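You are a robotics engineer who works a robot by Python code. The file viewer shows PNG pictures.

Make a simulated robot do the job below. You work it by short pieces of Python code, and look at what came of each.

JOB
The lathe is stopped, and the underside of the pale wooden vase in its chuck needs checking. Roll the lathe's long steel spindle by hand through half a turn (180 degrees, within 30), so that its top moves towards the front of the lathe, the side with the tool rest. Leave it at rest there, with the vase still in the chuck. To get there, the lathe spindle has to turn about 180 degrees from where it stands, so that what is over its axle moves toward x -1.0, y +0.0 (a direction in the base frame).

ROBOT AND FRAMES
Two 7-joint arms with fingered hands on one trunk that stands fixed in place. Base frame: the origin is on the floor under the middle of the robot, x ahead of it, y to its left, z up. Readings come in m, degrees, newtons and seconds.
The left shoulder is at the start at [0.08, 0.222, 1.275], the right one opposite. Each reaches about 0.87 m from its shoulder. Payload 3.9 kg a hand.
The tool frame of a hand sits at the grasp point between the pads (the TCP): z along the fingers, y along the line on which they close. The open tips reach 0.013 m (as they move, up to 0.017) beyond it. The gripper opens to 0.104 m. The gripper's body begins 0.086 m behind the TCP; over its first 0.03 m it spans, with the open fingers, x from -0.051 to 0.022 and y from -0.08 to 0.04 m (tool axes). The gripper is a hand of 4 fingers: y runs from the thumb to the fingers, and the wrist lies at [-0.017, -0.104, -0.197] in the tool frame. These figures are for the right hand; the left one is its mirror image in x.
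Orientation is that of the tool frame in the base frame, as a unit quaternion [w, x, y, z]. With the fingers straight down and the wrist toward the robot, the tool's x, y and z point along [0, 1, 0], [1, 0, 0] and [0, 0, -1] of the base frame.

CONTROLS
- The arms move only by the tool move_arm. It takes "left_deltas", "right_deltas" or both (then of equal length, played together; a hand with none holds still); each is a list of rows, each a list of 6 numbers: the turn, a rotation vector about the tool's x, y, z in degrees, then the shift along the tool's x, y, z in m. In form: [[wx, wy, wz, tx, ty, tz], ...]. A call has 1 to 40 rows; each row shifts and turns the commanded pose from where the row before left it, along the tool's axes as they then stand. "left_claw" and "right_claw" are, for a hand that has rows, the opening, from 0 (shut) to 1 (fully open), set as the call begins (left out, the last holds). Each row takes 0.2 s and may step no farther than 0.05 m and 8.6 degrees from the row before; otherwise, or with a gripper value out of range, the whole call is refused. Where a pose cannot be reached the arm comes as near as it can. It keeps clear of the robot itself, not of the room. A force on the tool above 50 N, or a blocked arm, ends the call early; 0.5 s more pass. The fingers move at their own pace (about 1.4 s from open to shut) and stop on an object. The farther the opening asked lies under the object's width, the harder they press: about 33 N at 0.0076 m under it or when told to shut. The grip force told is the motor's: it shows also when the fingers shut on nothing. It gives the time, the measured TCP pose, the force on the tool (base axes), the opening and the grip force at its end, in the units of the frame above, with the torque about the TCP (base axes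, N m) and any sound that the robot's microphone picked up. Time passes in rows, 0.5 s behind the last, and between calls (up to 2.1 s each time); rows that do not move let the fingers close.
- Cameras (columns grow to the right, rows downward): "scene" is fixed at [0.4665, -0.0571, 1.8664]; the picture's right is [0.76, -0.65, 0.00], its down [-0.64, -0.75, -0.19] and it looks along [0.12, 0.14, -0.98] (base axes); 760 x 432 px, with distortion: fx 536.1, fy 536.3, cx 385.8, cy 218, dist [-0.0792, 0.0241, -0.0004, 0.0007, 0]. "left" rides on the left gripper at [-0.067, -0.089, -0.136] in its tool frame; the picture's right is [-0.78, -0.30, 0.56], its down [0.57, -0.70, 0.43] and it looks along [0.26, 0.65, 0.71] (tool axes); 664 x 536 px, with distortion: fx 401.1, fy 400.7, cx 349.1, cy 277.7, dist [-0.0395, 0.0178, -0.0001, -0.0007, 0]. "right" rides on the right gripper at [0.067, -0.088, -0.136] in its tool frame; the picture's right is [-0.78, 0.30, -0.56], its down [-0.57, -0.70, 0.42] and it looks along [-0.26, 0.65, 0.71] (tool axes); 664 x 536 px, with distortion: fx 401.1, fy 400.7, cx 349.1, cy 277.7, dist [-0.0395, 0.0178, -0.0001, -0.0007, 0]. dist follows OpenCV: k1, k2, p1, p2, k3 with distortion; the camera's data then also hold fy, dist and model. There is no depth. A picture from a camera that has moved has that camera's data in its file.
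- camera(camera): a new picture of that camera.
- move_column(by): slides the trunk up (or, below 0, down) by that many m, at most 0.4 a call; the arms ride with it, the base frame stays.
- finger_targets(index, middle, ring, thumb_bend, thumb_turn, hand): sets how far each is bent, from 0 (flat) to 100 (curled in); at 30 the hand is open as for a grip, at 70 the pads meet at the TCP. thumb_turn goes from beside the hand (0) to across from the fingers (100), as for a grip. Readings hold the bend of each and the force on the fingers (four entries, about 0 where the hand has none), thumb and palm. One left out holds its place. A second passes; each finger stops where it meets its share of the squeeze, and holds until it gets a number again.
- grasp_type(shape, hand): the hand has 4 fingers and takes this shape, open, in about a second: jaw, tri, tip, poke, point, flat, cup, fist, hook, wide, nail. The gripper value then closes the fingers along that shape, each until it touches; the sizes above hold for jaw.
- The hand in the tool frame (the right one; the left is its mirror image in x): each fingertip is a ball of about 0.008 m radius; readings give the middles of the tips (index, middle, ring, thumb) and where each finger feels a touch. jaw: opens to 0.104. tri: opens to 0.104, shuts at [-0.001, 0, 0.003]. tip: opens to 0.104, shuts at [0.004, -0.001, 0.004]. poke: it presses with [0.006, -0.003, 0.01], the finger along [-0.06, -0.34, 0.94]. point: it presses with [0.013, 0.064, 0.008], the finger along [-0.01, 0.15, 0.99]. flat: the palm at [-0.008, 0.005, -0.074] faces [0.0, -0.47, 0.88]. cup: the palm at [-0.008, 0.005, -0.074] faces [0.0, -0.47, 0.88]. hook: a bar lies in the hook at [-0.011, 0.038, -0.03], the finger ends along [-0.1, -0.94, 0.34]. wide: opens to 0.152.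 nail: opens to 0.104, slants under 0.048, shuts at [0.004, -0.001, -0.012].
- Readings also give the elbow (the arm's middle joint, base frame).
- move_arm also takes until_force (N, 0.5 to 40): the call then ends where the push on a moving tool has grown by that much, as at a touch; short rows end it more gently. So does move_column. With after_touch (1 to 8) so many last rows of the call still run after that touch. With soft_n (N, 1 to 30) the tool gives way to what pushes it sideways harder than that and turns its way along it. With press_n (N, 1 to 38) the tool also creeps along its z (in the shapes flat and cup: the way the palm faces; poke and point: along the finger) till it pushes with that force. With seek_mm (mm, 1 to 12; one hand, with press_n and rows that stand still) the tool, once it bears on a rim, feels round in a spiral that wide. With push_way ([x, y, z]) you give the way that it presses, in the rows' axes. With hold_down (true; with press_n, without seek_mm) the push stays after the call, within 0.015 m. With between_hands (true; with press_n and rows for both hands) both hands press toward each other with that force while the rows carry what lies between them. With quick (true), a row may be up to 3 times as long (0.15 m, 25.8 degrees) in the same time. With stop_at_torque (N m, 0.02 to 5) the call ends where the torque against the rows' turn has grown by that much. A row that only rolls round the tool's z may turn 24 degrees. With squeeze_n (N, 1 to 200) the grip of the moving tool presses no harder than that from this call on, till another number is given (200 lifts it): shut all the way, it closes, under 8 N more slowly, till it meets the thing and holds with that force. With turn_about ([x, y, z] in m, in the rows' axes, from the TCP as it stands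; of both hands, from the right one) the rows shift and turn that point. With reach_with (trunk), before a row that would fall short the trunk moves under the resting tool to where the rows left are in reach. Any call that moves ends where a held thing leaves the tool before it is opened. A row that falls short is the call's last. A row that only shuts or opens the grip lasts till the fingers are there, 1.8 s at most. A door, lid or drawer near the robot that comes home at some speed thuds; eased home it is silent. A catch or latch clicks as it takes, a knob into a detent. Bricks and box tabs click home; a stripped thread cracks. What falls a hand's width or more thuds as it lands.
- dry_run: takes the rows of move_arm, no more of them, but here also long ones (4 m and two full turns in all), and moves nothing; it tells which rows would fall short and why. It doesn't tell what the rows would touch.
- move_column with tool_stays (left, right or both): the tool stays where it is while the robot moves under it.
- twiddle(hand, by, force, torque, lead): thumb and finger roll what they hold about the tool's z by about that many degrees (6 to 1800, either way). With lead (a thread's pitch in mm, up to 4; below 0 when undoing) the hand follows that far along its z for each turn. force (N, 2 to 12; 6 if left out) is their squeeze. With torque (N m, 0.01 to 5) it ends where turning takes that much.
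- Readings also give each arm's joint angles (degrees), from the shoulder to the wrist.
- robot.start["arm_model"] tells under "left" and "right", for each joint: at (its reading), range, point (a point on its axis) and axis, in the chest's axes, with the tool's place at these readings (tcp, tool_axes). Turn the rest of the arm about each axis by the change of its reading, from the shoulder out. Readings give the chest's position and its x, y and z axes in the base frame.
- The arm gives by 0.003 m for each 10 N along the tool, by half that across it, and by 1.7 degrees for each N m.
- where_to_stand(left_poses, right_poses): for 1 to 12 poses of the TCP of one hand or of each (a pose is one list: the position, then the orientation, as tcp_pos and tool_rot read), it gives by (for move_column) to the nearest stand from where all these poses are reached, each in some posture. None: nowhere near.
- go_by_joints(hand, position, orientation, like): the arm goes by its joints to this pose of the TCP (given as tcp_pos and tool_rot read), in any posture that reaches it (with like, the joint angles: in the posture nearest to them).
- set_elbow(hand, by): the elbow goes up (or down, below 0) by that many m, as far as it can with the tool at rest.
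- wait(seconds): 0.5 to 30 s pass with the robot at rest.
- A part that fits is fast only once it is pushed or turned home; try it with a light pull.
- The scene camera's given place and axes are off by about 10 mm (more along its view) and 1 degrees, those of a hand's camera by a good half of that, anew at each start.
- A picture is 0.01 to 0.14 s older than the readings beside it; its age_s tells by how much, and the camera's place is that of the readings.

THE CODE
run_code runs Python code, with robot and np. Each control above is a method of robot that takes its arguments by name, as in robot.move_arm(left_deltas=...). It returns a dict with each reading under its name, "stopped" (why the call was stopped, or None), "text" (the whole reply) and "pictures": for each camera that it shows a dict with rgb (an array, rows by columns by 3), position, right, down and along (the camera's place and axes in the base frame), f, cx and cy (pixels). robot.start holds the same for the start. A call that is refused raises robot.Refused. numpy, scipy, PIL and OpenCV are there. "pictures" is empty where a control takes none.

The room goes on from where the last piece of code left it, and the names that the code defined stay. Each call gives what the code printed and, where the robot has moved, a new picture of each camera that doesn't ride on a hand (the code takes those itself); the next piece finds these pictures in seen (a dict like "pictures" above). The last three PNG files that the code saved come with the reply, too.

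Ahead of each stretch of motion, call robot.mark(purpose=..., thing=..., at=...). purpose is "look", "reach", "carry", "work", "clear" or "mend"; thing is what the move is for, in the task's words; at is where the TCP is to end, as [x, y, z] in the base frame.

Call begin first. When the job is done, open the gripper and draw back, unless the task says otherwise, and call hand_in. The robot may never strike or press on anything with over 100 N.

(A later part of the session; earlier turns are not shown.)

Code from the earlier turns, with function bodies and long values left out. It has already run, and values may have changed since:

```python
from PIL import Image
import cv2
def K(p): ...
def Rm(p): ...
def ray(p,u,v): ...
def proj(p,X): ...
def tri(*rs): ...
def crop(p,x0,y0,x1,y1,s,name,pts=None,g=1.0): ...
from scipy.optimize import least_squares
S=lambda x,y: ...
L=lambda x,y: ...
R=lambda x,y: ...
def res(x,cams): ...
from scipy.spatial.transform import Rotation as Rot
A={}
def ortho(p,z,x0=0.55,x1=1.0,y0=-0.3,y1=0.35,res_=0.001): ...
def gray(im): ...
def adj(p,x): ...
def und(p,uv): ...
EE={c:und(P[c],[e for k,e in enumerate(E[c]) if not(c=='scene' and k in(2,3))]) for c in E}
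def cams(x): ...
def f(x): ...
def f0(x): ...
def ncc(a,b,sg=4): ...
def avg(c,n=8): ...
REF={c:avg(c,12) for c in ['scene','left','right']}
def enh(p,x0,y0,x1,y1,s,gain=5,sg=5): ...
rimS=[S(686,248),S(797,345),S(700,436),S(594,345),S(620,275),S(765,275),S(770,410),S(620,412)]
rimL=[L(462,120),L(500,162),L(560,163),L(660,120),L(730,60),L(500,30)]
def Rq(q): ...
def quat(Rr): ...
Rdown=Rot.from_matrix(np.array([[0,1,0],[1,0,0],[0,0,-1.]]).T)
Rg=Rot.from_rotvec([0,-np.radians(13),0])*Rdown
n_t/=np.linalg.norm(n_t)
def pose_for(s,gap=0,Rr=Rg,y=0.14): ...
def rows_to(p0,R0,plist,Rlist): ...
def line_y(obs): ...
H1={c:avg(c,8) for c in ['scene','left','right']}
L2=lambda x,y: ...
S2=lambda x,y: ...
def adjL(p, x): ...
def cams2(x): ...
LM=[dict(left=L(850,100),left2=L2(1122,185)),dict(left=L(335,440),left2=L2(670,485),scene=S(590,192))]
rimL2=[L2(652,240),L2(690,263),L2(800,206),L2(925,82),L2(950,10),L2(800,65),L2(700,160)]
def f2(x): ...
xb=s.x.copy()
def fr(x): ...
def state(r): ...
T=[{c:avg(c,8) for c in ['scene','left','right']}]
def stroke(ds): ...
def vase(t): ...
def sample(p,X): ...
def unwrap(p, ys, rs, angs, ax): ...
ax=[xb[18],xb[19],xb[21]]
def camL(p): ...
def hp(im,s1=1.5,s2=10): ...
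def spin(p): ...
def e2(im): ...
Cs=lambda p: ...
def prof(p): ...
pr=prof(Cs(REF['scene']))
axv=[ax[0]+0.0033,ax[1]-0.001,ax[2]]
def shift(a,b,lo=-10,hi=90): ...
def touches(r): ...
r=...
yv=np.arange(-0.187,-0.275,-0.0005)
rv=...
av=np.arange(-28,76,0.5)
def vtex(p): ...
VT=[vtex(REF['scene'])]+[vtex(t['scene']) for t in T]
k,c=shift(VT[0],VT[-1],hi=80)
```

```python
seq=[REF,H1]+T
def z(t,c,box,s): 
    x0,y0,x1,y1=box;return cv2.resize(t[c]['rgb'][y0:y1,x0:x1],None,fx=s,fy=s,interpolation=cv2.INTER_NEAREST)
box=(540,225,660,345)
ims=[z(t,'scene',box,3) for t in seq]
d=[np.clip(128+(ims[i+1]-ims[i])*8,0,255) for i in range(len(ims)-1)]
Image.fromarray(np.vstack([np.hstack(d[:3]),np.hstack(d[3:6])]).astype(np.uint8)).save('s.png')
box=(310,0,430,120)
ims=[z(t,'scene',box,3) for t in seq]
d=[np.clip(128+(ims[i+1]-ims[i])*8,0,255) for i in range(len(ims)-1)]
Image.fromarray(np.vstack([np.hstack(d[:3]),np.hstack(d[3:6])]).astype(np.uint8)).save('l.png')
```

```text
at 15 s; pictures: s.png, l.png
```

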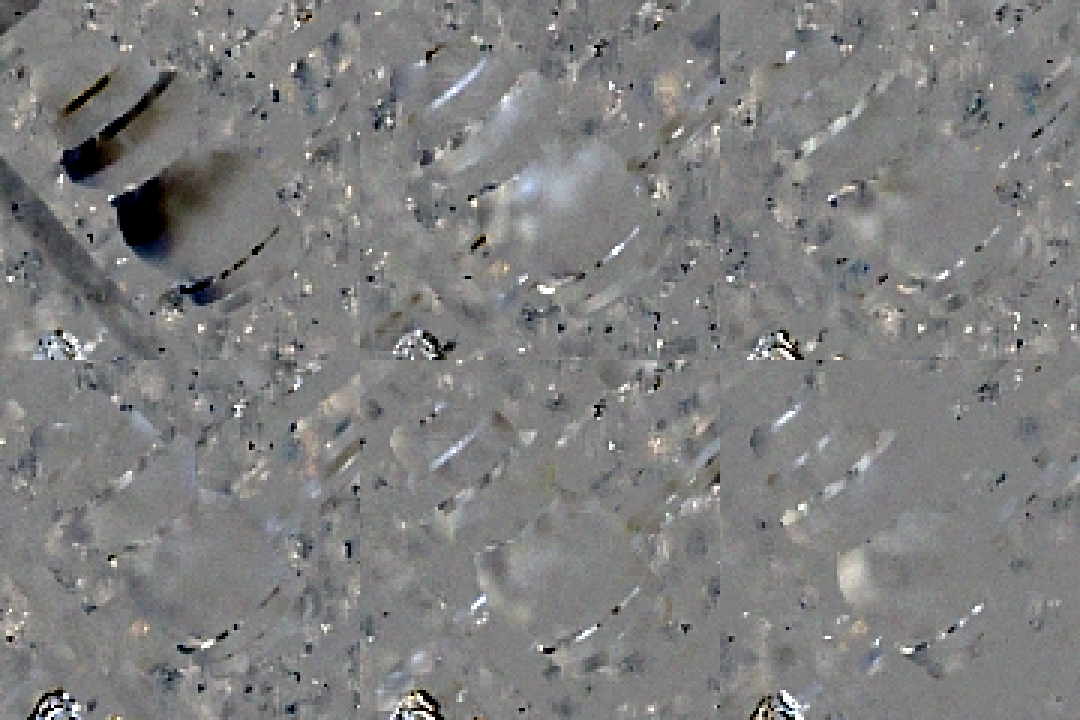

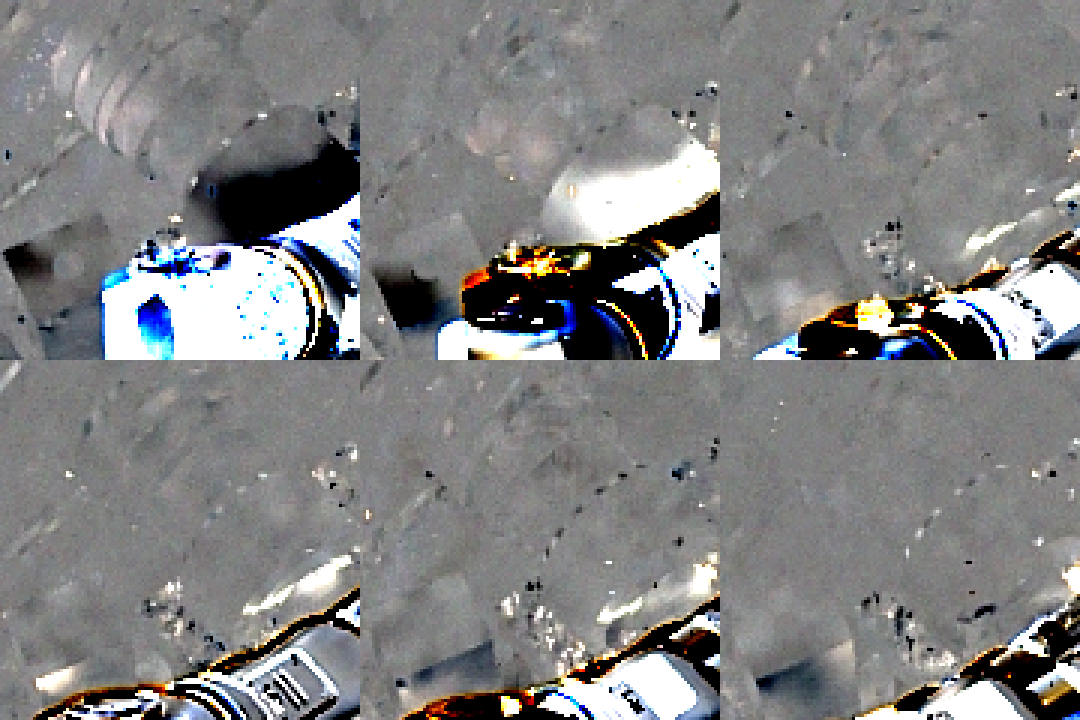

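```python
# refit with touch points and the near views
TP=np.array([[0.7652,0.1286,1.0365],[0.7715,0.1799,1.0347],[0.763,0.1289,1.0363],[0.771,0.1551,1.0349],[0.7711,0.1839,1.0338]])
EE['t0']=und(T[0]['left'],[L2(720,323),L2(960,126),L2(1110,3),L2(980,475),L2(1150,352),L2(1322,237)])
EE['t1']=und(T[1]['left'],[L2(715,293),L2(935,113),L2(1075,3),L2(940,422),L2(1150,275),L2(1322,153)])
_c2=cams2
def cams2(x):
    d={'scene':adj(A['scene'],x[:6]),'left':adjL(A['left'],x[6:12]),'right':adjL(A['right'],x[12:18]),'left2':adjL(H1['left'],x[6:12])}
    d['t0']=adjL(T[0]['left'],x[6:12]);d['t1']=adjL(T[1]['left'],x[6:12]);return d
def f3(x,w=1):
    return np.r_[f2(x),w*(np.hypot(TP[:,0]-x[18]-x[21]*TP[:,1],TP[:,2]-x[19])-x[20])/0.002]
for w in (0,1):
    s=least_squares(f3,xb,x_scale=0.01,args=(w,));print(s.cost,s.x[:18].reshape(3,6).round(4),s.x[18:].round(4),f3(s.x)[-5:].round(1))
xc=s.x.copy();C=cams2(xc)
zs=np.arange(0.93,1.03,0.002)
kw=dict(y0=-0.13,y1=0.13,x0=0.52,x1=0.92)
vol={'left':[],'right':[],'t1':[]}
for z_ in zs:
    oo={c:ortho(C[c],z_,**kw)[0].astype(np.uint8) for c in ['scene','left','right']}
    gs=gray(oo['scene'])
    for c in ['left','right']: vol[c].append(ncc(gs,gray(oo[c]),5)*(oo[c].sum(2)>0))
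V=np.maximum(np.array(vol['left']),np.array(vol['right']))
H=zs[V.argmax(0)];Q=V.max(0)
im=cv2.resize(ortho(C['scene'],0.99,**kw)[0],None,fx=3.5,fy=3.5)//3*2
for i in range(5,H.shape[0],7):
    for j in range(5,H.shape[1],10):
        if Q[i,j]>0.45: cv2.putText(im,'%d'%round(H[i,j]*1000),(int(j*3.5)-12,int(i*3.5)+4),0,0.36,(255,255,0),1)
for y in np.arange(-0.12,0.13,0.02): cv2.putText(im,'%.2f'%y,(int((0.13-y)*3500)-14,12),0,0.4,(0,255,255),1)
for x in np.arange(0.54,0.92,0.02): cv2.putText(im,'%.2f'%x,(0,int((0.92-x)*3500)+4),0,0.4,(0,255,255),1)
Image.fromarray(im).save('o.png')
print('bar',tri(ray(C['scene'],*S(300,900)),ray(C['right'],*R(60,735))))
print('nipple',tri(ray(C['scene'],*S(768,772)),ray(C['right'],*R(708,325))))
for uv in [S(697,697),S(620,762),S(660,733)]:
    a,d=ray(C['scene'],*uv);print('bearing edge',a+d*(1.057-a[2])/d[2])
s=least_squares(fr,[.86,.05,1.06,.04]);print('dark vase rim',s.x.round(3))
def Rth(th): return Rot.from_rotvec([0,-np.radians(th),0])*Rdown
rp=np.array(r['right_tcp_pos']);rR=Rq(r['right_tool_rot'])
G=np.array([0.763,-0.005,1.0135])
for th in (-15,-10,-5,0):
    print(th,robot.dry_run(right_deltas=rows_to(rp,rR,[G-0.06*Rth(th).apply([0,0,1]),G,G,G],[Rth(th),Rth(th),Rth(th+30),Rth(th+60)]))['text'])
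```

```text
82.78224149130703 [[ 0.0033  0.0007 -0.0196 -0.0008 -0.0026  0.0081]
 [ 0.0091 -0.0016  0.0061  0.0003  0.0137  0.0046]
 [-0.0004  0.002  -0.0075 -0.0041 -0.001   0.0014]] [ 0.7621  1.0102  0.0224 -0.0069] [2.1 2.2 1.9 2.1 1.7]
84.56146035065055 [[ 0.0038  0.0002 -0.0184 -0.0002 -0.0019  0.0077]
 [ 0.0075 -0.0039  0.0036 -0.0005  0.0148  0.0057]
 [ 0.0007  0.0013 -0.0094 -0.0029 -0.0008  0.0025]] [ 0.7611  1.014   0.0224 -0.0057] [0.3 0.6 0.  0.6 0.2]
bar (array([ 0.6223673 , -0.01279959,  0.91325679]), [np.float64(0.0010693065485000884), np.float64(0.0010693065485001287)])
nipple (array([ 0.75990173, -0.09564418,  1.0747476 ]), [np.float64(8.430483090330258e-05), np.float64(8.43048309033068e-05)])
bearing edge [ 0.76551472 -0.05761308  1.057     ]
bearing edge [ 0.72565625 -0.05725272  1.057     ]
bearing edge [ 0.74502089 -0.05879584  1.057     ]
dark vase rim [0.864 0.047 1.059 0.04 ]
-15 right hand would fall short: row 1, 2 (row 1: the arm is stretched; short by 0.025 m and 1.0 degrees; another posture of the arm reaches the last pose; with reach_with the robot looks for a place from which the rows are in reach)
right fingertips at the last pose, as now bent (base frame): [[0.807, 0.008, 1.055], [0.809, -0.015, 1.055], [0.805, -0.039, 1.057], [0.722, -0.004, 0.972]]
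-10 every row is in reach
right fingertips at the last pose, as now bent (base frame): [[0.804, 0.008, 1.059], [0.805, -0.015, 1.059], [0.801, -0.039, 1.061], [0.726, -0.004, 0.969]]
-5 every row is in reach
right fingertips at the last pose, as now bent (base frame): [[0.8, 0.008, 1.062], [0.801, -0.015, 1.062], [0.797, -0.039, 1.064], [0.73, -0.004, 0.966]]
0 every row is in reach
right fingertips at the last pose, as now bent (base frame): [[0.796, 0.008, 1.065], [0.797, -0.015, 1.065], [0.793, -0.039, 1.066], [0.734, -0.004, 0.963]]
at 15 s; pictures: scene, o.png
```

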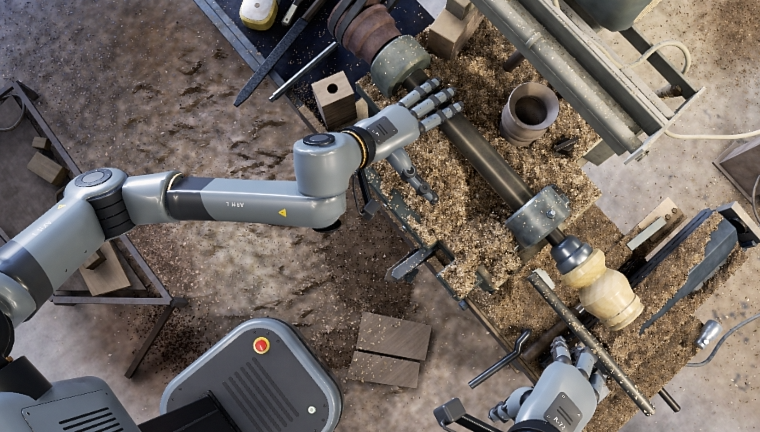

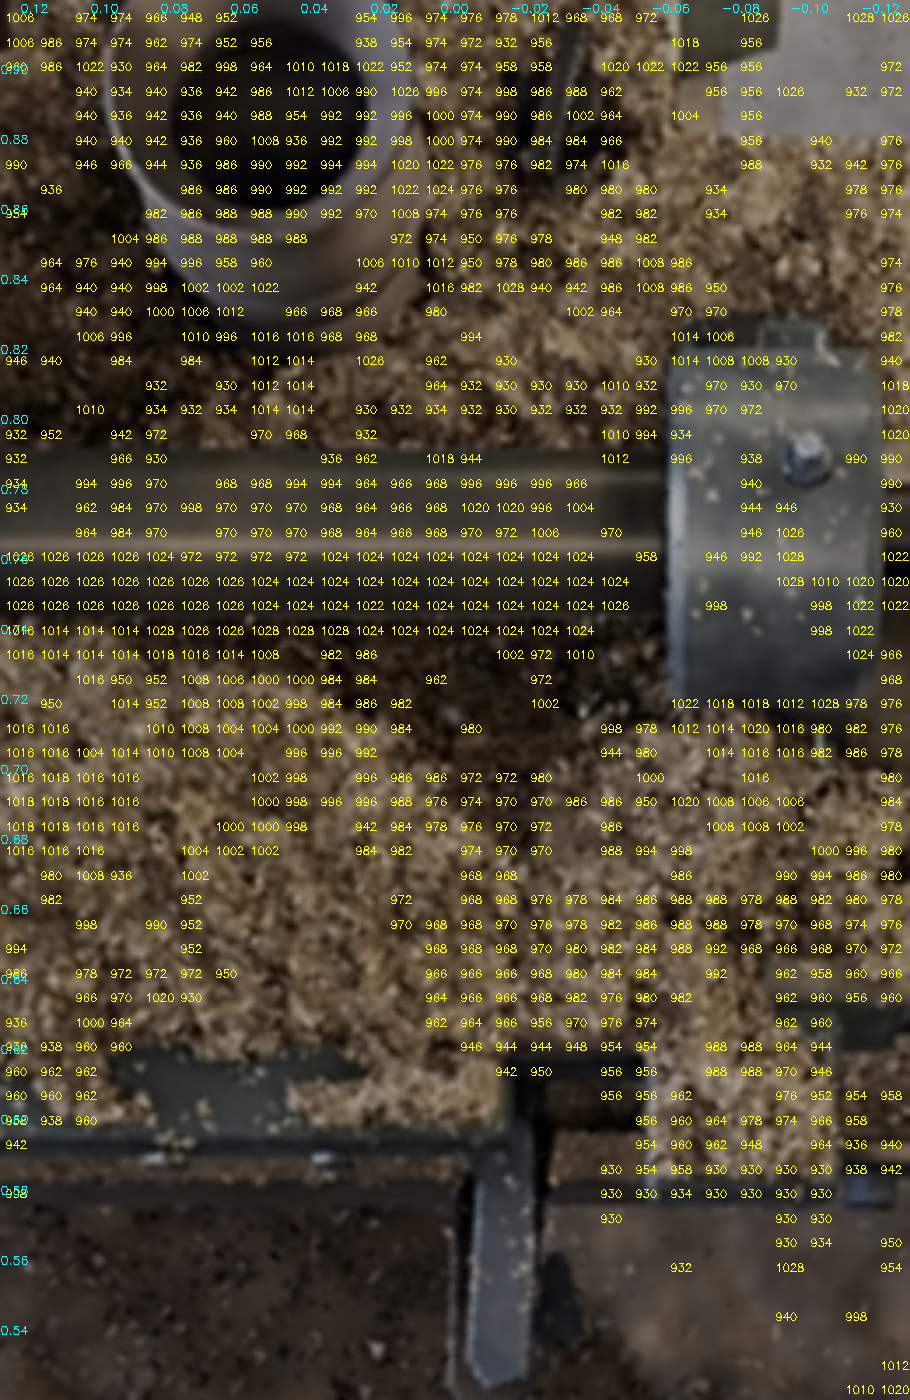

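```python
from scipy.interpolate import CubicSpline
def spline(way,N):
    way=np.array(way);d=np.r_[0,np.cumsum(np.linalg.norm(np.diff(way,axis=0),axis=1))];d/=d[-1]
    ts=np.arange(1,N+1)/N;ss=0.5*ts+0.5*ts*ts*(3-2*ts)
    return list(CubicSpline(d,way,bc_type='natural')(ss)),ss
lp=np.array(r['left_tcp_pos'])
N=12
lw,_=spline([lp,lp+[0.002,0.003,0.035],[0.64,0.21,1.08],[0.55,0.29,1.11]],N)
lrows=rows_to(lp,Rg,lw,[Rg]*N)
rp=np.array([0.5595,-0.2313,1.171]);G=np.array([0.761,-0.005,1.014])
hover=G+[0,0,0.068]
rw,ss=spline([rp,[0.66,-0.11,1.16],[0.745,-0.02,1.125],hover],N)
rrows=rows_to(rp,Rdown,rw,[Rth(-4*s_**2) for s_ in ss])
print(np.round(rw,3));print(max(np.linalg.norm(x[3:]) for x in rrows))
print(robot.dry_run(left_deltas=lrows,right_deltas=rrows)['text'])
robot.mark(purpose='reach',thing='lathe spindle',at=[float(v) for v in G])
r=robot.move_arm(left_deltas=lrows,right_deltas=rrows,right_claw=0.67);print(r['text'])
cmd_p,cmd_R=hover.copy(),Rth(-4)
H2={c:avg(c,6) for c in ['scene','right']}
Image.fromarray(H2['right']['rgb'].astype(np.uint8)).resize((1328,1072),Image.LANCZOS).save('r.png')
def tipsw(r): return np.array(r['right_tcp_pos'])+Rq(r['right_tool_rot']).apply(r['right_fingertips'])
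print(tipsw(r).round(4))
crop(H2['scene'],380,60,680,340,4,'s.png',pts=proj(C['scene'],tipsw(r)))
```

```text
[[ 0.57  -0.218  1.17 ]
 [ 0.584 -0.201  1.168]
 [ 0.6   -0.18   1.166]
 [ 0.62  -0.156  1.164]
 [ 0.642 -0.13   1.161]
 [ 0.667 -0.102  1.159]
 [ 0.693 -0.074  1.157]
 [ 0.716 -0.049  1.15 ]
 [ 0.735 -0.03   1.137]
 [ 0.748 -0.017  1.119]
 [ 0.756 -0.01   1.099]
 [ 0.761 -0.005  1.082]]
0.0381958442142587
every row is in reach
left fingertips at the last pose, as now bent (base frame): [[0.635, 0.273, 1.151], [0.644, 0.301, 1.145], [0.635, 0.329, 1.149], [0.502, 0.182, 1.169]]
right fingertips at the last pose, as now bent (base frame): [[0.82, 0.006, 1.075], [0.821, -0.017, 1.074], [0.82, -0.041, 1.078], [0.701, -0.006, 1.085]]
time_s: 17.4
left_tcp_pos: [0.5457, 0.2897, 1.0993]
left_tool_rot: [0.08, 0.702, 0.703, 0.079]
left_force: [-0.2, 0.5, -0.6]
left_moment: [0.02, 0.02, -0.02]
left_gripper_width: 0.1647
left_gripper_force: 0.1
left_shape: fingers
left_bend: [1.0, 0.0, 0.0, 0.0, 0.0]
left_finger forces: [0.0, 0.0, 0.1, 0.1, 0.0, 0.0]
left_fingertips: [[-0.0164, 0.0925, -0.0217], [0.0112, 0.1065, -0.0194], [0.0389, 0.0969, -0.0234], [-0.1068, -0.0463, -0.0885]]
left_joint angles: [5.9, 54.2, -5.0, 133.8, 31.2, -76.3, 39.7]
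left_elbow: [0.125, 0.4536, 1.1055]
right_tcp_pos: [0.7602, -0.0046, 1.0825]
right_tool_rot: [-0.024, 0.705, 0.708, -0.024]
right_force: [0.5, -0.5, 0.1]
right_moment: [0.03, -0.02, 0.0]
right_gripper_width: 0.0699
right_gripper_force: 0.1
right_shape: jaw
right_bend: [43.0, 43.0, 43.0, 43.0, 99.0]
right_finger forces: [0.0, 0.0, 0.1, 0.0, 0.0, 0.0]
right_fingertips: [[0.0114, 0.043, 0.0034], [-0.0106, 0.0416, 0.004], [-0.0325, 0.0427, 0.0003], [-0.0003, -0.0437, 0.0028]]
right_joint angles: [77.8, 17.5, -56.4, 52.9, 46.7, -72.7, 48.9]
right_elbow: [0.3764, -0.2089, 1.2409]
left joints allow a turn about the tool's z of: [230.0, -60.0]
right joints allow a turn about the tool's z of: [30.0, -50.0]
trunk travel left (down, up): [-0.724, 0.216]
chest position: [0.0002, 0.0001, 1.2722]
chest axes: [[1.0, 0.0, -0.0002], [0.0, 1.0, -0.0003], [0.0002, 0.0003, 1.0]]
[[ 0.8028  0.007   1.0762]
 [ 0.8015 -0.015   1.0757]
 [ 0.8029 -0.0369  1.0793]
 [ 0.7164 -0.0051  1.0827]]
at 17 s; pictures: scene, r.png, s.png
```

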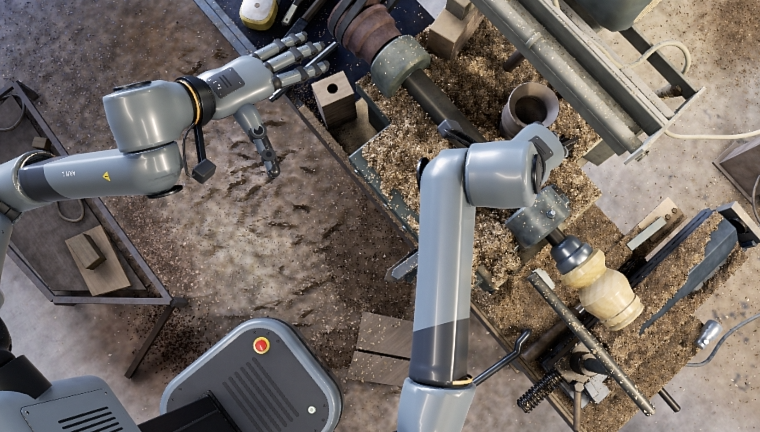

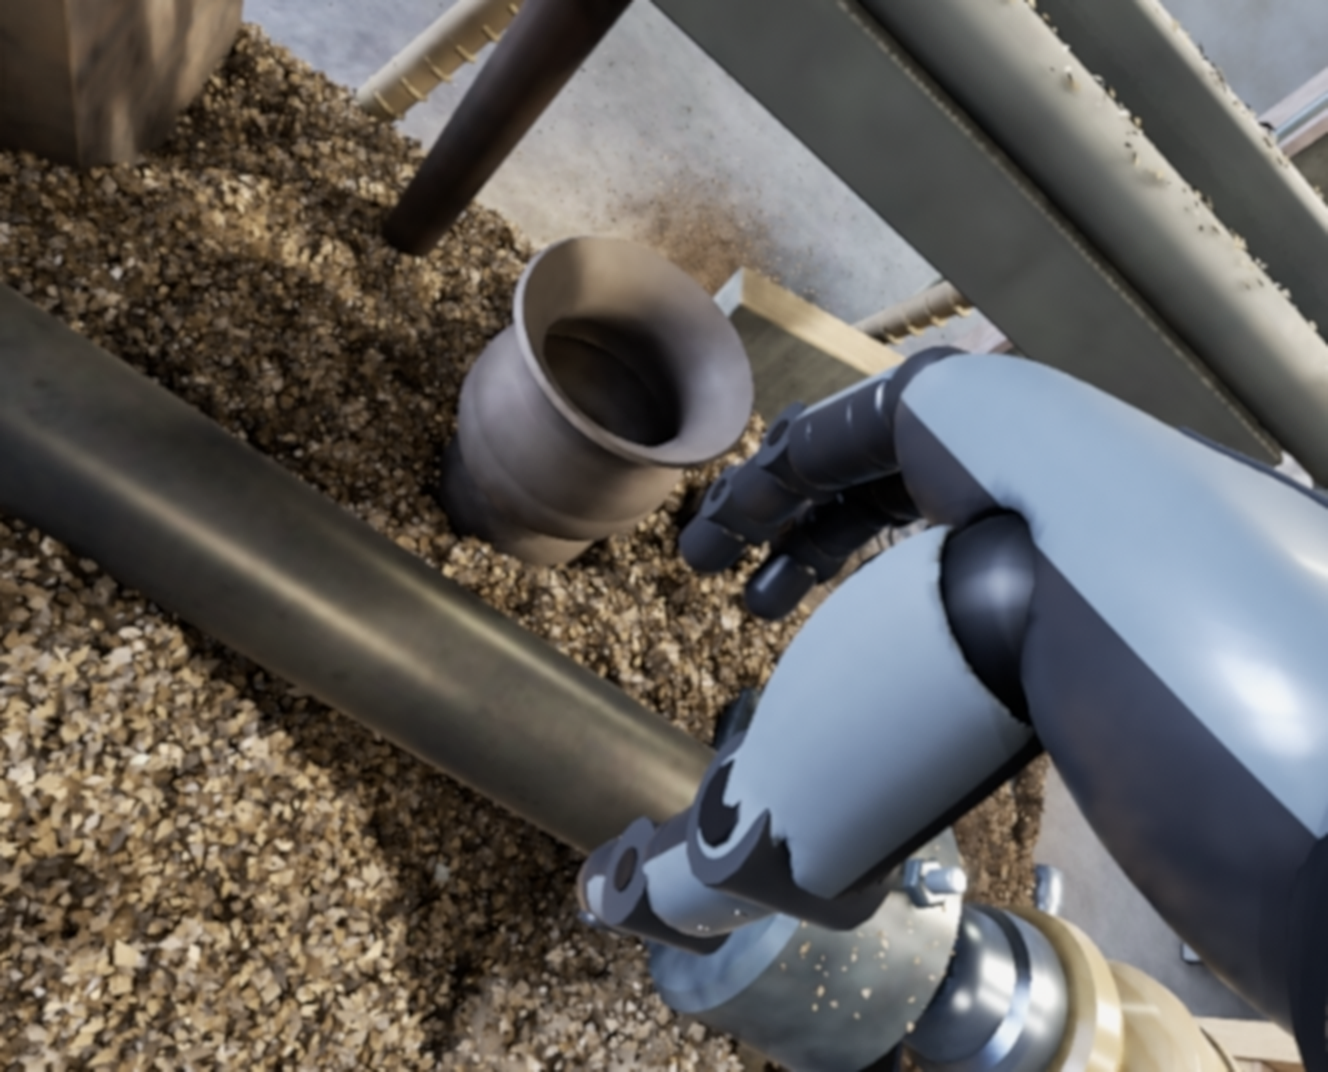

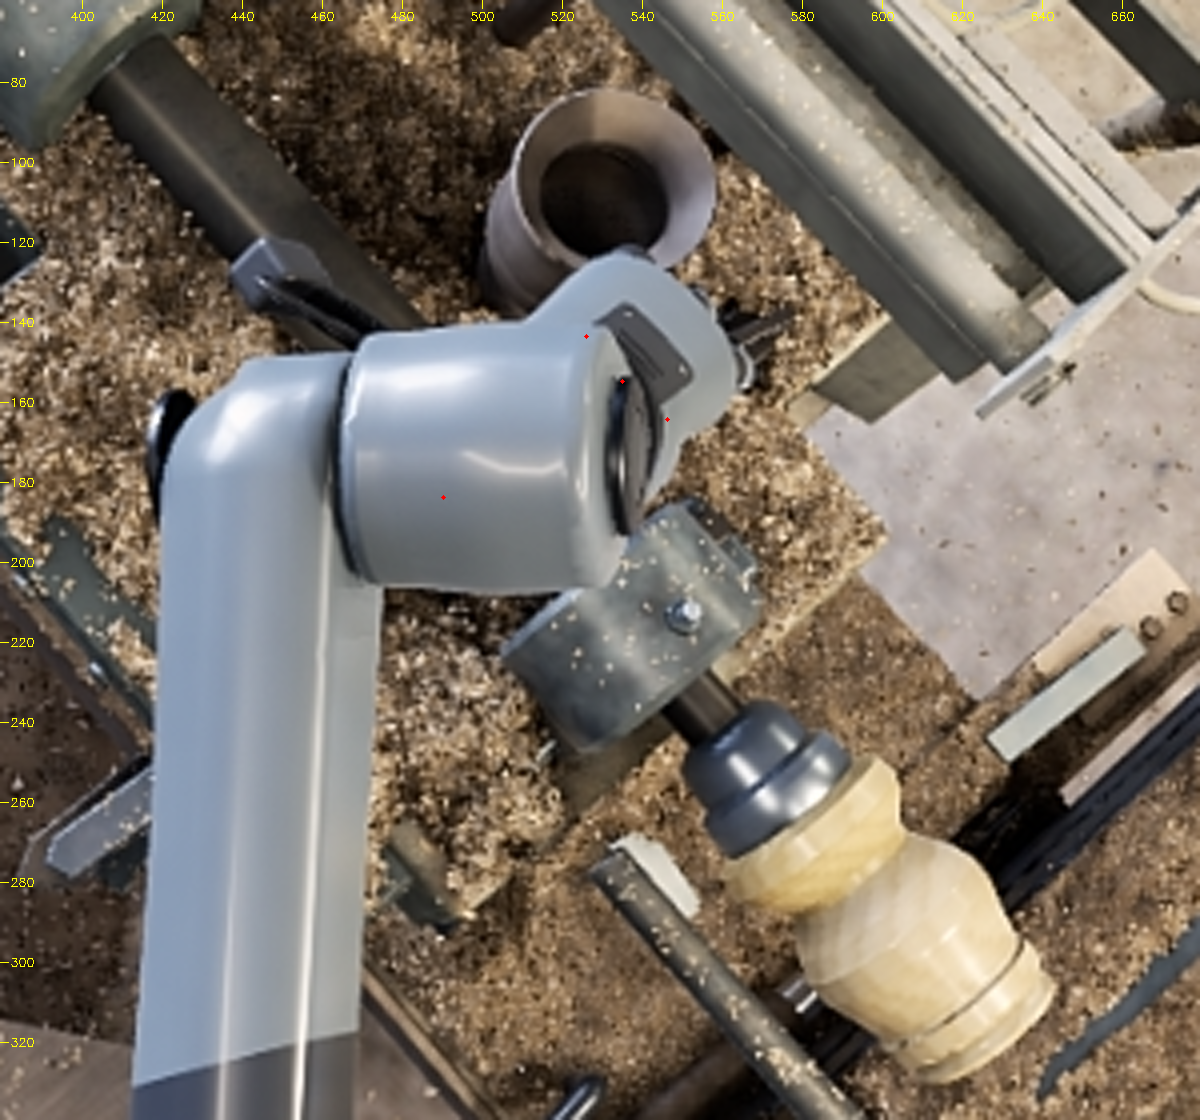

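```python
EE['r2']=und(H2['right'],[L2(10,288),L2(250,446),L2(480,600),L2(700,745),L2(230,655),L2(400,750),L2(570,845)])
_c3=cams2
def cams2(x):
    d=_c3(x);d['r2']=adjL(H2['right'],x[12:18]);return d
LM.append(dict(scene=S(768,772),right=R(708,325),r2=L2(952,880)))
LM[1]['r2']=L2(408,238)
s=least_squares(f3,xc,x_scale=0.01);print(s.cost,s.x[:18].reshape(3,6).round(4),s.x[18:].round(4))
xd=s.x.copy();C=cams2(xd)
rimR=[L2(515,300),L2(585,236),L2(700,290),L2(753,390),L2(680,466),L2(570,415)]
def fr(x):
    o=[]
    for c,l in (('scene',rimS),('left',rimL),('left2',rimL2),('r2',rimR)):
        for uv in l:
            a,d=ray(C[c],*uv);X=a+d*(x[2]-a[2])/d[2];o.append(np.hypot(X[0]-x[0],X[1]-x[1])-x[3])
    return o
s=least_squares(fr,[.86,.05,1.06,.04]);print('dark vase rim',s.x.round(3),np.abs(s.fun).max())
print(tri(*[ray(C[c],*uv) for c,uv in LM[-1].items()]))
im=H2['right']['rgb'].astype(np.uint8).copy()
for u,v in proj(C['r2'],tipsw(r)): cv2.circle(im,(int(u),int(v)),2,(255,0,0),-1)
Rs=Rth(-9);Gt=np.array([xd[18],-0.005,xd[19]])-0.003*Rs.apply([0,0,1])
for u,v in proj(C['r2'],Gt+Rs.apply(r['right_fingertips'])): cv2.circle(im,(int(u),int(v)),2,(0,255,0),-1)
Image.fromarray(im).resize((1328,1072)).save('r.png')
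print(robot.dry_run(right_deltas=rows_to(cmd_p,cmd_R,[Gt]*4,[Rs,Rth(10),Rth(30),Rth(53)]))['text'])
```

```text
89.80186681489579 [[ 0.0047 -0.0015 -0.02    0.0012 -0.002   0.0101]
 [ 0.0078 -0.0043  0.0034 -0.0013  0.0143  0.0054]
 [ 0.0011 -0.0003 -0.0075 -0.0039 -0.003   0.0004]] [ 0.761   1.0142  0.0224 -0.0062]
dark vase rim [0.864 0.047 1.059 0.041] 0.0038281509972822453
(array([ 0.76178198, -0.09525088,  1.07384371]), [np.float64(0.0010750836331358323), np.float64(0.00035793054051000124), np.float64(0.0013716122471265615)])
every row is in reach
right fingertips at the last pose, as now bent (base frame): [[0.791, 0.005, 1.049], [0.79, -0.017, 1.048], [0.788, -0.039, 1.052], [0.738, -0.006, 0.98]]
at 17 s; pictures: scene, r.png
```

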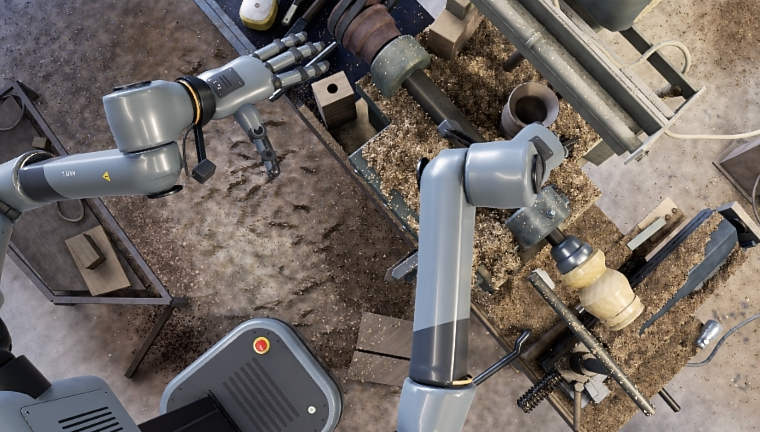

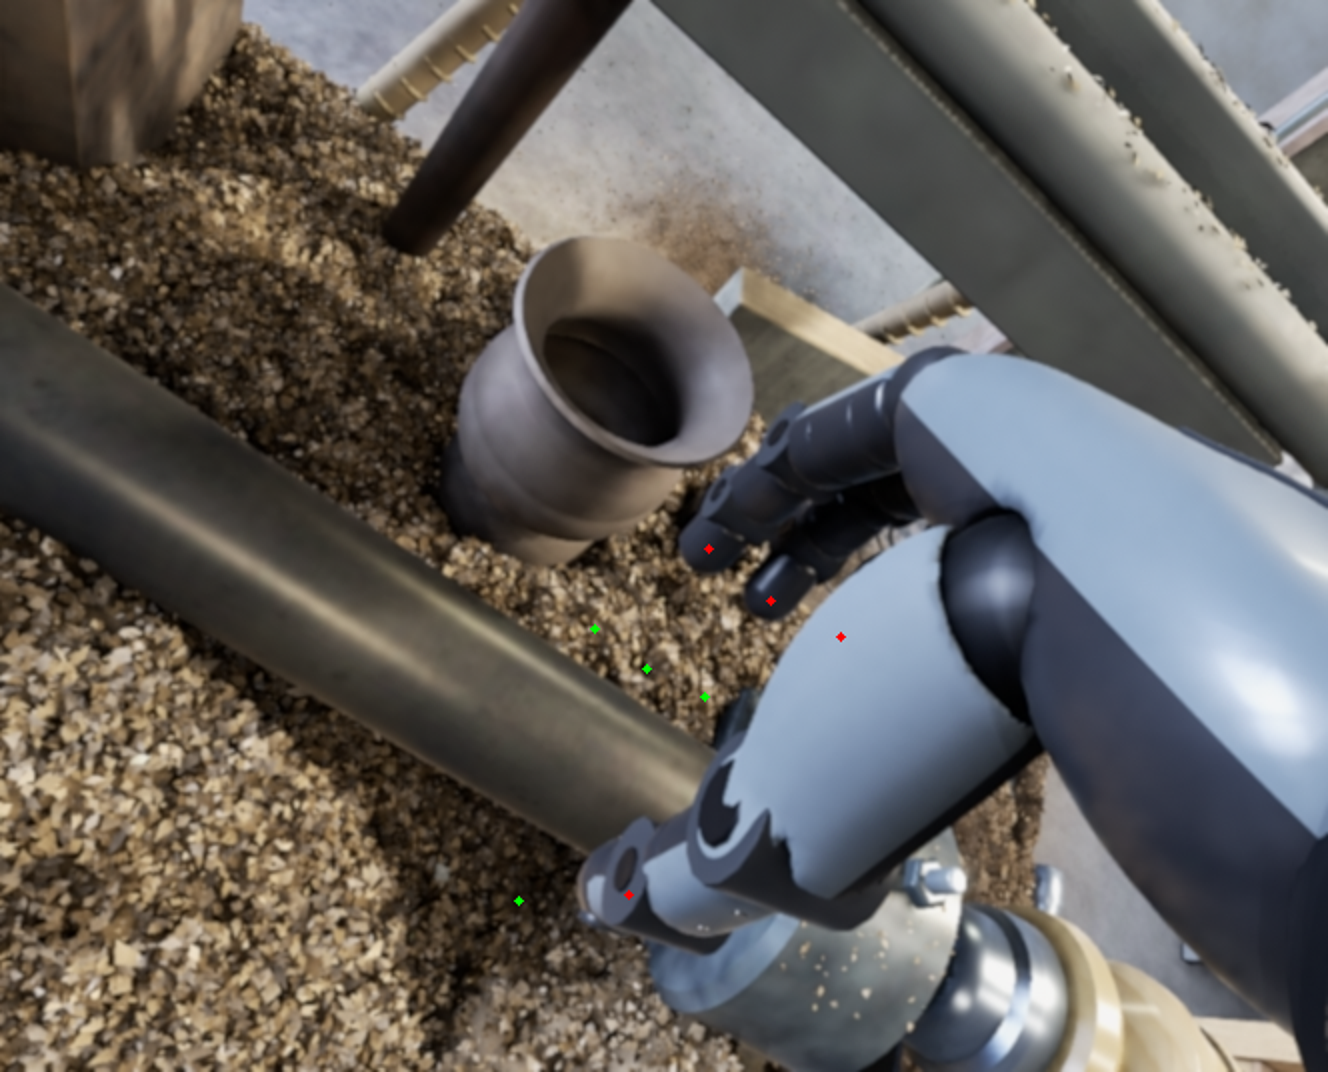

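```python
G=np.array([0.7615,-0.005,1.014])
ts=[0.12,0.33,0.58,0.8,0.94,1.0]
pl=[cmd_p+(G-cmd_p)*t for t in ts];Rl=[Rth(-4-5*t) for t in ts]
r=robot.move_arm(right_deltas=rows_to(cmd_p,cmd_R,pl,Rl));
cmd_p,cmd_R=G.copy(),Rth(-9)
def rs(r):
    Rr=Rq(r['right_tool_rot']);zz=Rr.apply([0,0,1]);p=np.array(r['right_tcp_pos'])
    print('t',r['time_s'],'stopped',r['stopped'],'tcp',p,'theta',round(np.degrees(np.arctan2(zz[0],-zz[2])),1),'F',r['right_force'],'M',r['right_moment'],'w',r['right_gripper_width'],'grip',r['right_gripper_force'],'ff',r['right_finger forces'],'elbow',r['right_elbow'])
    print(' tips',r['right_fingertips'],'touch',r.get('right_touch'))
rs(r)
if r['stopped'] is None and np.linalg.norm(r['right_force'])<4:
    r=robot.move_arm(right_deltas=[[0]*6],right_claw=0.0);rs(r);print(tipsw(r).round(4))
Gp=[{c:avg(c,6) for c in ['scene','right']}]
Image.fromarray(Gp[-1]['right']['rgb'].astype(np.uint8)).resize((1328,1072),Image.LANCZOS).save('r.png')
```

```text
t 18.9 stopped None tcp [ 0.7612 -0.0048  1.0129] theta -9.0 F [-0.2, -0.7, -0.2] M [0.01, -0.01, 0.0] w 0.0699 grip 0.0 ff [0.1, 0.1, 0.0, 0.0, 0.0, 0.1] elbow [0.3708, -0.1699, 1.2258]
 tips [[0.0114, 0.043, 0.0034], [-0.0106, 0.0416, 0.004], [-0.0325, 0.0427, 0.0003], [-0.0003, -0.0437, 0.0028]] touch None
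t 21.2 stopped None tcp [ 0.7622 -0.0052  1.0128] theta -9.0 F [-1.1, -0.1, -0.4] M [0.01, -0.04, 0.03] w 0.0324 grip 33.0 ff [17.8, 10.5, 5.1, 0.1, 33.3, 0.1] elbow [0.3708, -0.1699, 1.2258]
 tips [[0.0094, 0.0252, 0.004], [-0.0114, 0.0251, 0.0032], [-0.0321, 0.0265, -0.0006], [0.0008, -0.0296, 0.0029]] touch [[0.0092, 0.0201, 0.0028], [-0.0101, 0.02, 0.0029], [-0.0316, 0.0208, -0.0001], [-0.0004, -0.0239, 0.0022]]
[[ 0.7864  0.0043  1.0049]
 [ 0.7865 -0.0165  1.0057]
 [ 0.7886 -0.0372  1.0093]
 [ 0.7325 -0.0045  1.0146]]
at 21 s; pictures: scene, r.png
```

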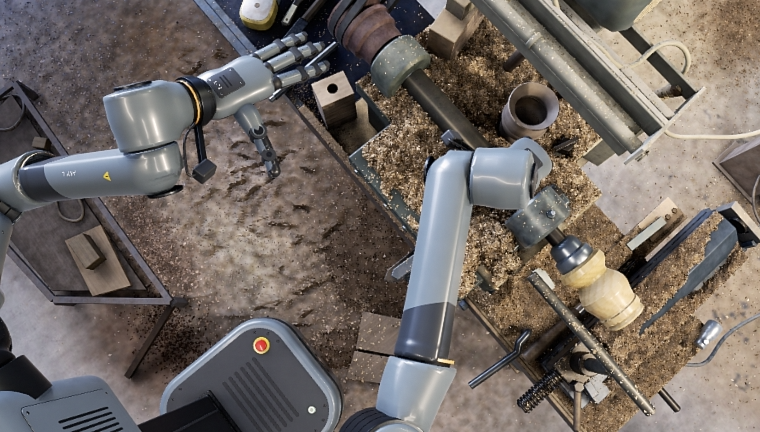

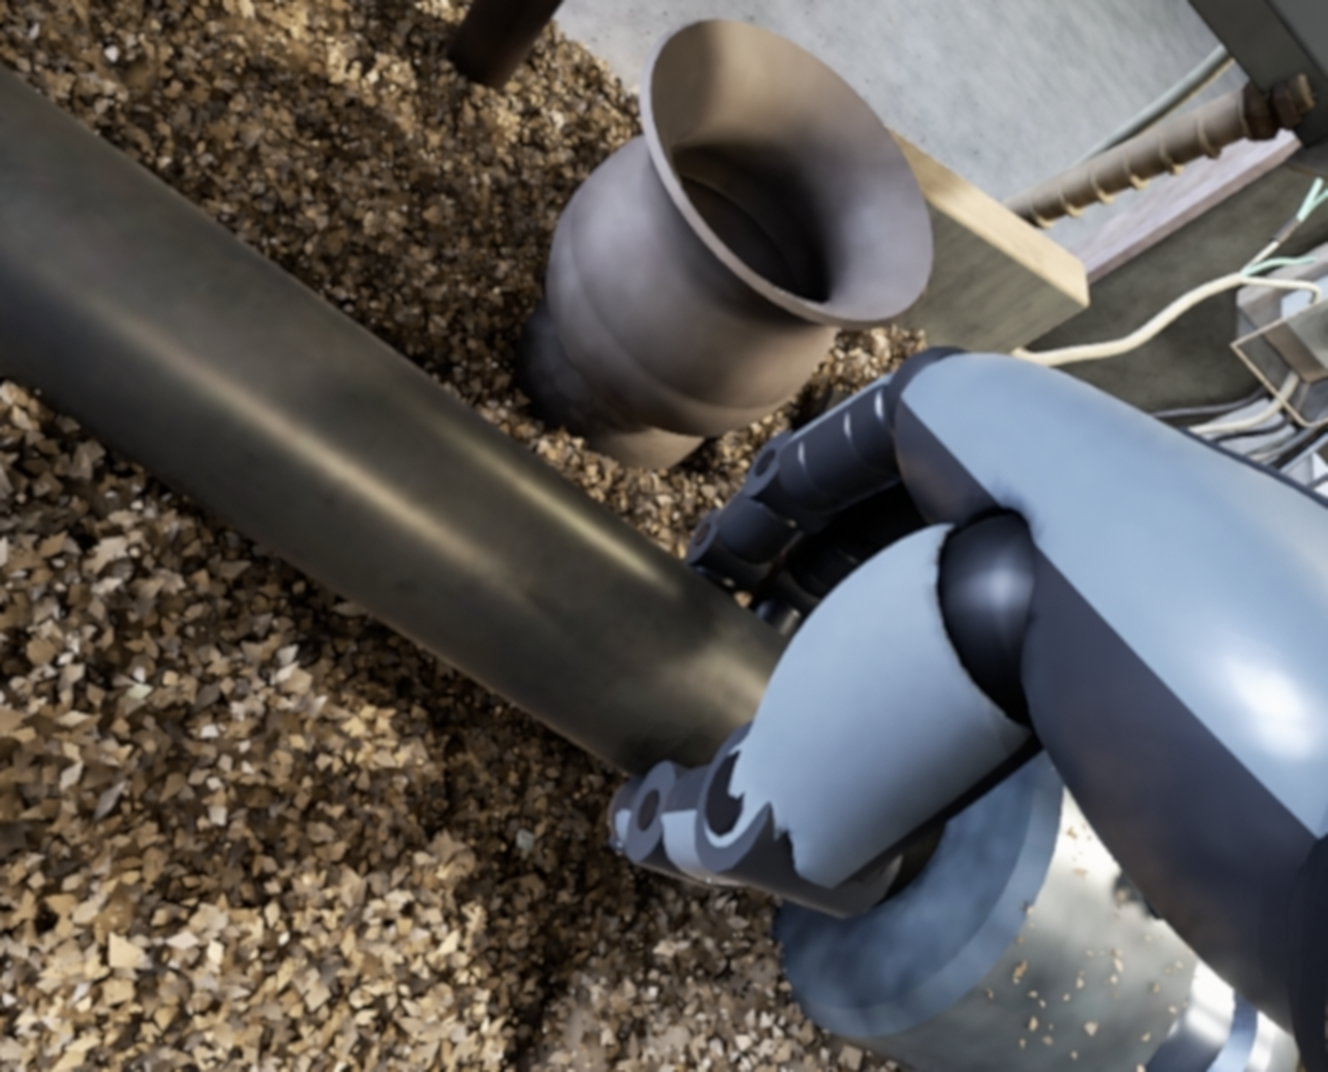

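```python
CEN=np.array([0.7604,-0.005,1.015]);off=cmd_R.inv().apply(cmd_p-CEN)
th_now=-9.
def arc(ths,claw=None,pre=0,post=0,go=True,**kw):
    global cmd_p,cmd_R,th_now
    Rl=[cmd_R]*pre+[Rth(t) for t in ths];Rl+= [Rl[-1]]*post
    pl=[CEN+Rr.apply(off) for Rr in Rl]
    rows=rows_to(cmd_p,cmd_R,pl,Rl)
    if claw is not None: kw['right_claw']=claw
    r=robot.move_arm(right_deltas=rows,**kw)
    cmd_p,cmd_R,th_now=pl[-1],Rl[-1],ths[-1]
    rs(r);return r
def ease(a,b,N):
    t=np.arange(1,N+1)/N;return list(a+(b-a)*(0.5*t+0.5*t*t*(3-2*t)))
AM=robot.start['arm_model']['right']
def fk(q,chest):
    pts=np.array(AM['point'],float);axs=np.array(AM['axis'],float);tcp=np.array(AM['tcp'],float);ta=np.array(AM['tool_axes'],float)
    for i in range(7):
        Rr=Rot.from_rotvec(axs[i]/np.linalg.norm(axs[i])*np.radians(q[i]-AM['at'][i]));o=pts[i].copy()
        pts[i+1:]=o+Rr.apply(pts[i+1:]-o) if i<6 else pts[i+1:]
        if i<6: axs[i+1:]=Rr.apply(axs[i+1:])
        tcp=o+Rr.apply(tcp-o);ta=Rr.apply(ta)
    return pts+chest,axs,tcp+chest,ta
def wristinfo(r):
    pts,axs,tcp,ta=fk(r['right_joint angles'],np.array(r['chest position']))
    print(' q',r['right_joint angles'],'fk tcp',tcp.round(3),'wrist',pts[5].round(3),'forearm end',(pts[5]-0.062*axs[5]).round(3),'cap',(pts[5]-0.105*axs[5]).round(3))
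wristinfo(r)
robot.mark(purpose='work',thing='lathe spindle',at=[float(v) for v in G])
r=arc(ease(-9,35,9),stop_at_torque=1.5);print(r['text'][-400:]);wristinfo(r)
Gp.append({c:avg(c,6) for c in ['scene','right']})
Image.fromarray(Gp[-1]['right']['rgb'].astype(np.uint8)).resize((1328,1072),Image.LANCZOS).save('r.png')
v0,v1=vtex(Gp[0]['scene']),vtex(Gp[1]['scene'])
k,c=shift(v0,v1,hi=80);print(k[c.argmax()],c.max().round(2),[(k[i],c[i].round(2)) for i in range(1,len(k)-1) if c[i]>c[i-1] and c[i]>c[i+1]])
Image.fromarray(cv2.resize(np.clip(128+np.hstack([v0,v1])*2000,0,255).astype(np.uint8),None,fx=3,fy=3)).save('s.png')
```

```text
q [77.6, 9.4, -58.1, 36.9, 50.0, -66.9, 43.1] fk tcp [ 0.761 -0.005  1.013] wrist [ 0.689 -0.022  1.223] forearm end [0.651 0.023 1.203] cap [0.625 0.055 1.189]
t 23.4 stopped None tcp [ 0.7632 -0.0052  1.0144] theta 34.8 F [0.2, 1.8, -0.8] M [-0.03, 0.15, 0.07] w 0.0316 grip 33.5 ff [17.7, 9.5, 5.1, 0.0, 32.7, 0.0] elbow [0.3348, -0.2843, 1.1407]
 tips [[0.0087, 0.0234, 0.0039], [-0.0105, 0.0237, 0.0041], [-0.0318, 0.025, 0.0], [0.0008, -0.0296, 0.0029]] touch [[0.0088, 0.0204, 0.0023], [-0.0102, 0.0197, 0.0033], [-0.0323, 0.0197, 0.0006], [-0.0002, -0.0237, 0.0024]]
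7, 0.0033], [-0.0323, 0.0197, 0.0006], [-0.0002, -0.0237, 0.0024]]
right_joint angles: [56.8, 26.3, -69.3, 72.3, -12.0, -53.5, 91.6]
right_elbow: [0.3348, -0.2843, 1.1407]
right joints allow a turn about the tool's z of: [80.0, -120.0]
trunk travel left (down, up): [-0.724, 0.216]
chest position: [0.0016, 0.0006, 1.2708]
chest axes: [[1.0, 0.0, -0.0012], [0.0, 1.0, -0.0004], [0.0012, 0.0004, 1.0]]
 q [56.8, 26.3, -69.3, 72.3, -12.0, -53.5, 91.6] fk tcp [ 0.763 -0.004  1.015] wrist [ 0.565 -0.022  1.117] forearm end [ 0.546 -0.024  1.058] cap [ 0.533 -0.025  1.017]
-0.5 0.53 [(np.float64(-0.5), np.float64(0.53)), (np.float64(19.0), np.float64(0.24)), (np.float64(42.5), np.float64(0.25)), (np.float64(53.0), np.float64(0.04)), (np.float64(74.0), np.float64(0.17))]
at 23 s; pictures: scene, r.png, s.png
```

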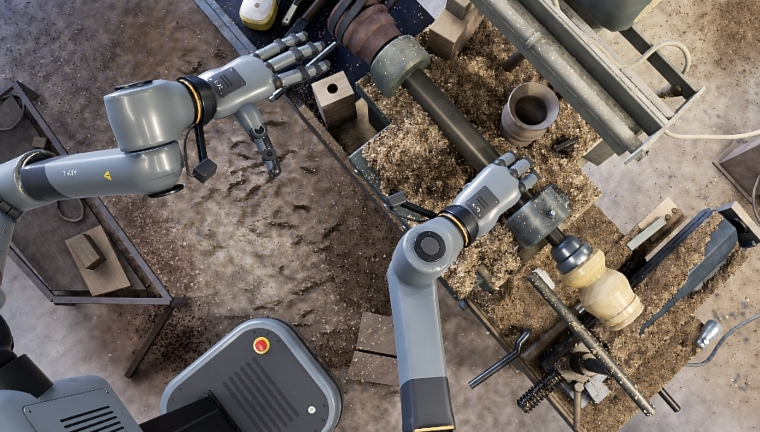

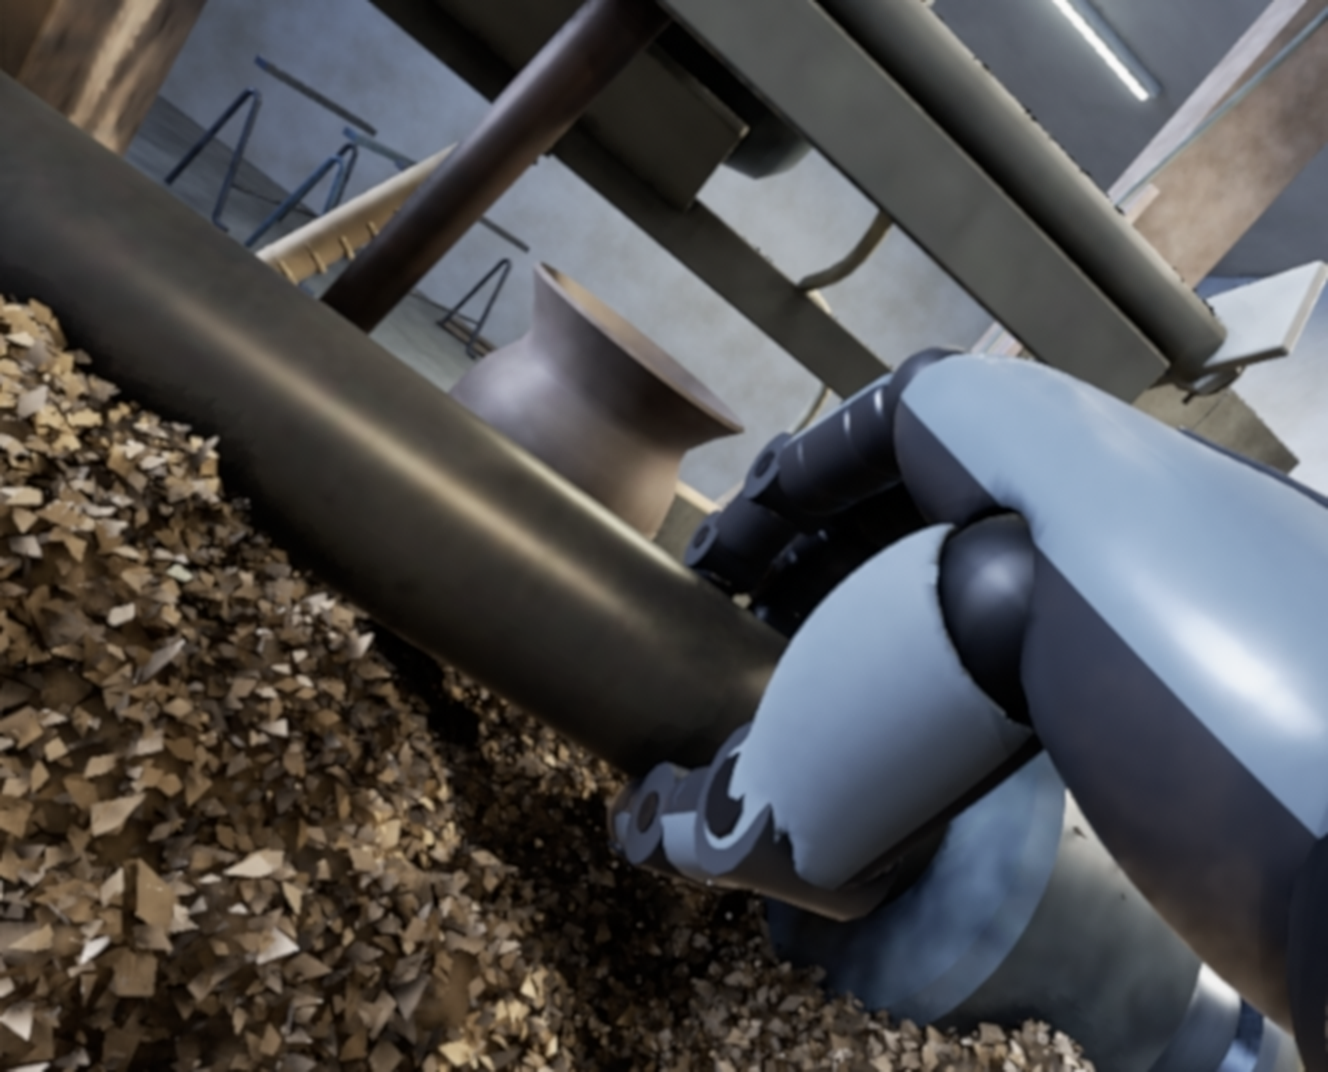

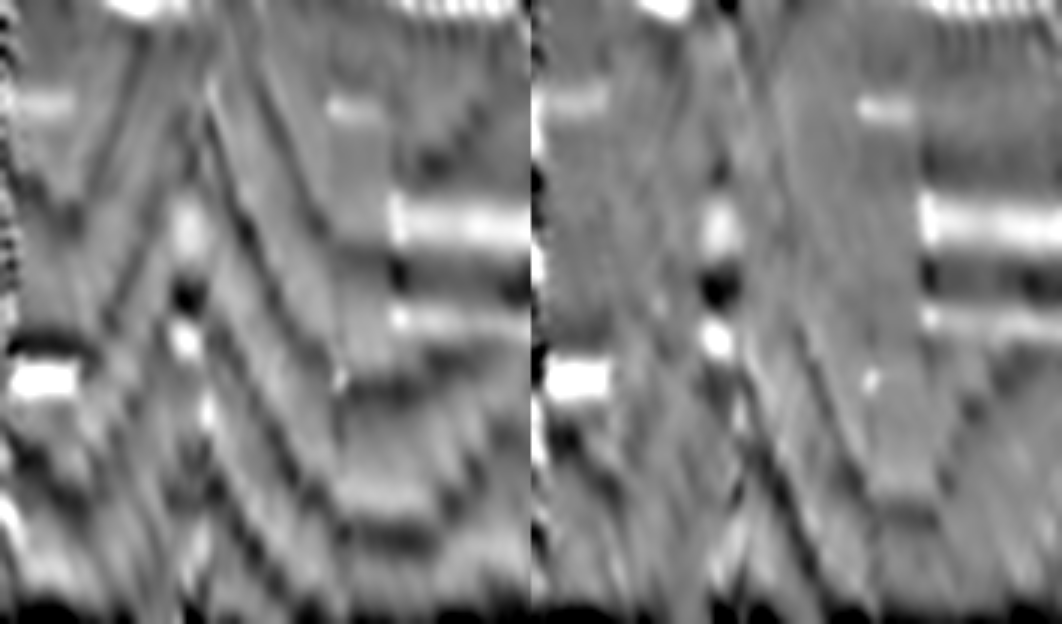

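```python
a,d=ray(C['scene'],*S(140,1030))
cand=[a+d*(zz-a[2])/d[2] for zz in (0.88,0.91,0.94,0.97)]
base=np.array([0.6224,-0.0128,0.913])
pp=np.vstack([proj(C['right'],np.linspace(base,c_,12)) for c_ in cand]);print(np.round(cand,3))
crop(A['right'],0,190,120,330,7,'r.png',pts=pp,g=0.6)
```

```text
[[ 0.534 -0.009  0.88 ]
 [ 0.532 -0.011  0.91 ]
 [ 0.53  -0.012  0.94 ]
 [ 0.528 -0.014  0.97 ]]
at 23 s; pictures: r.png
```

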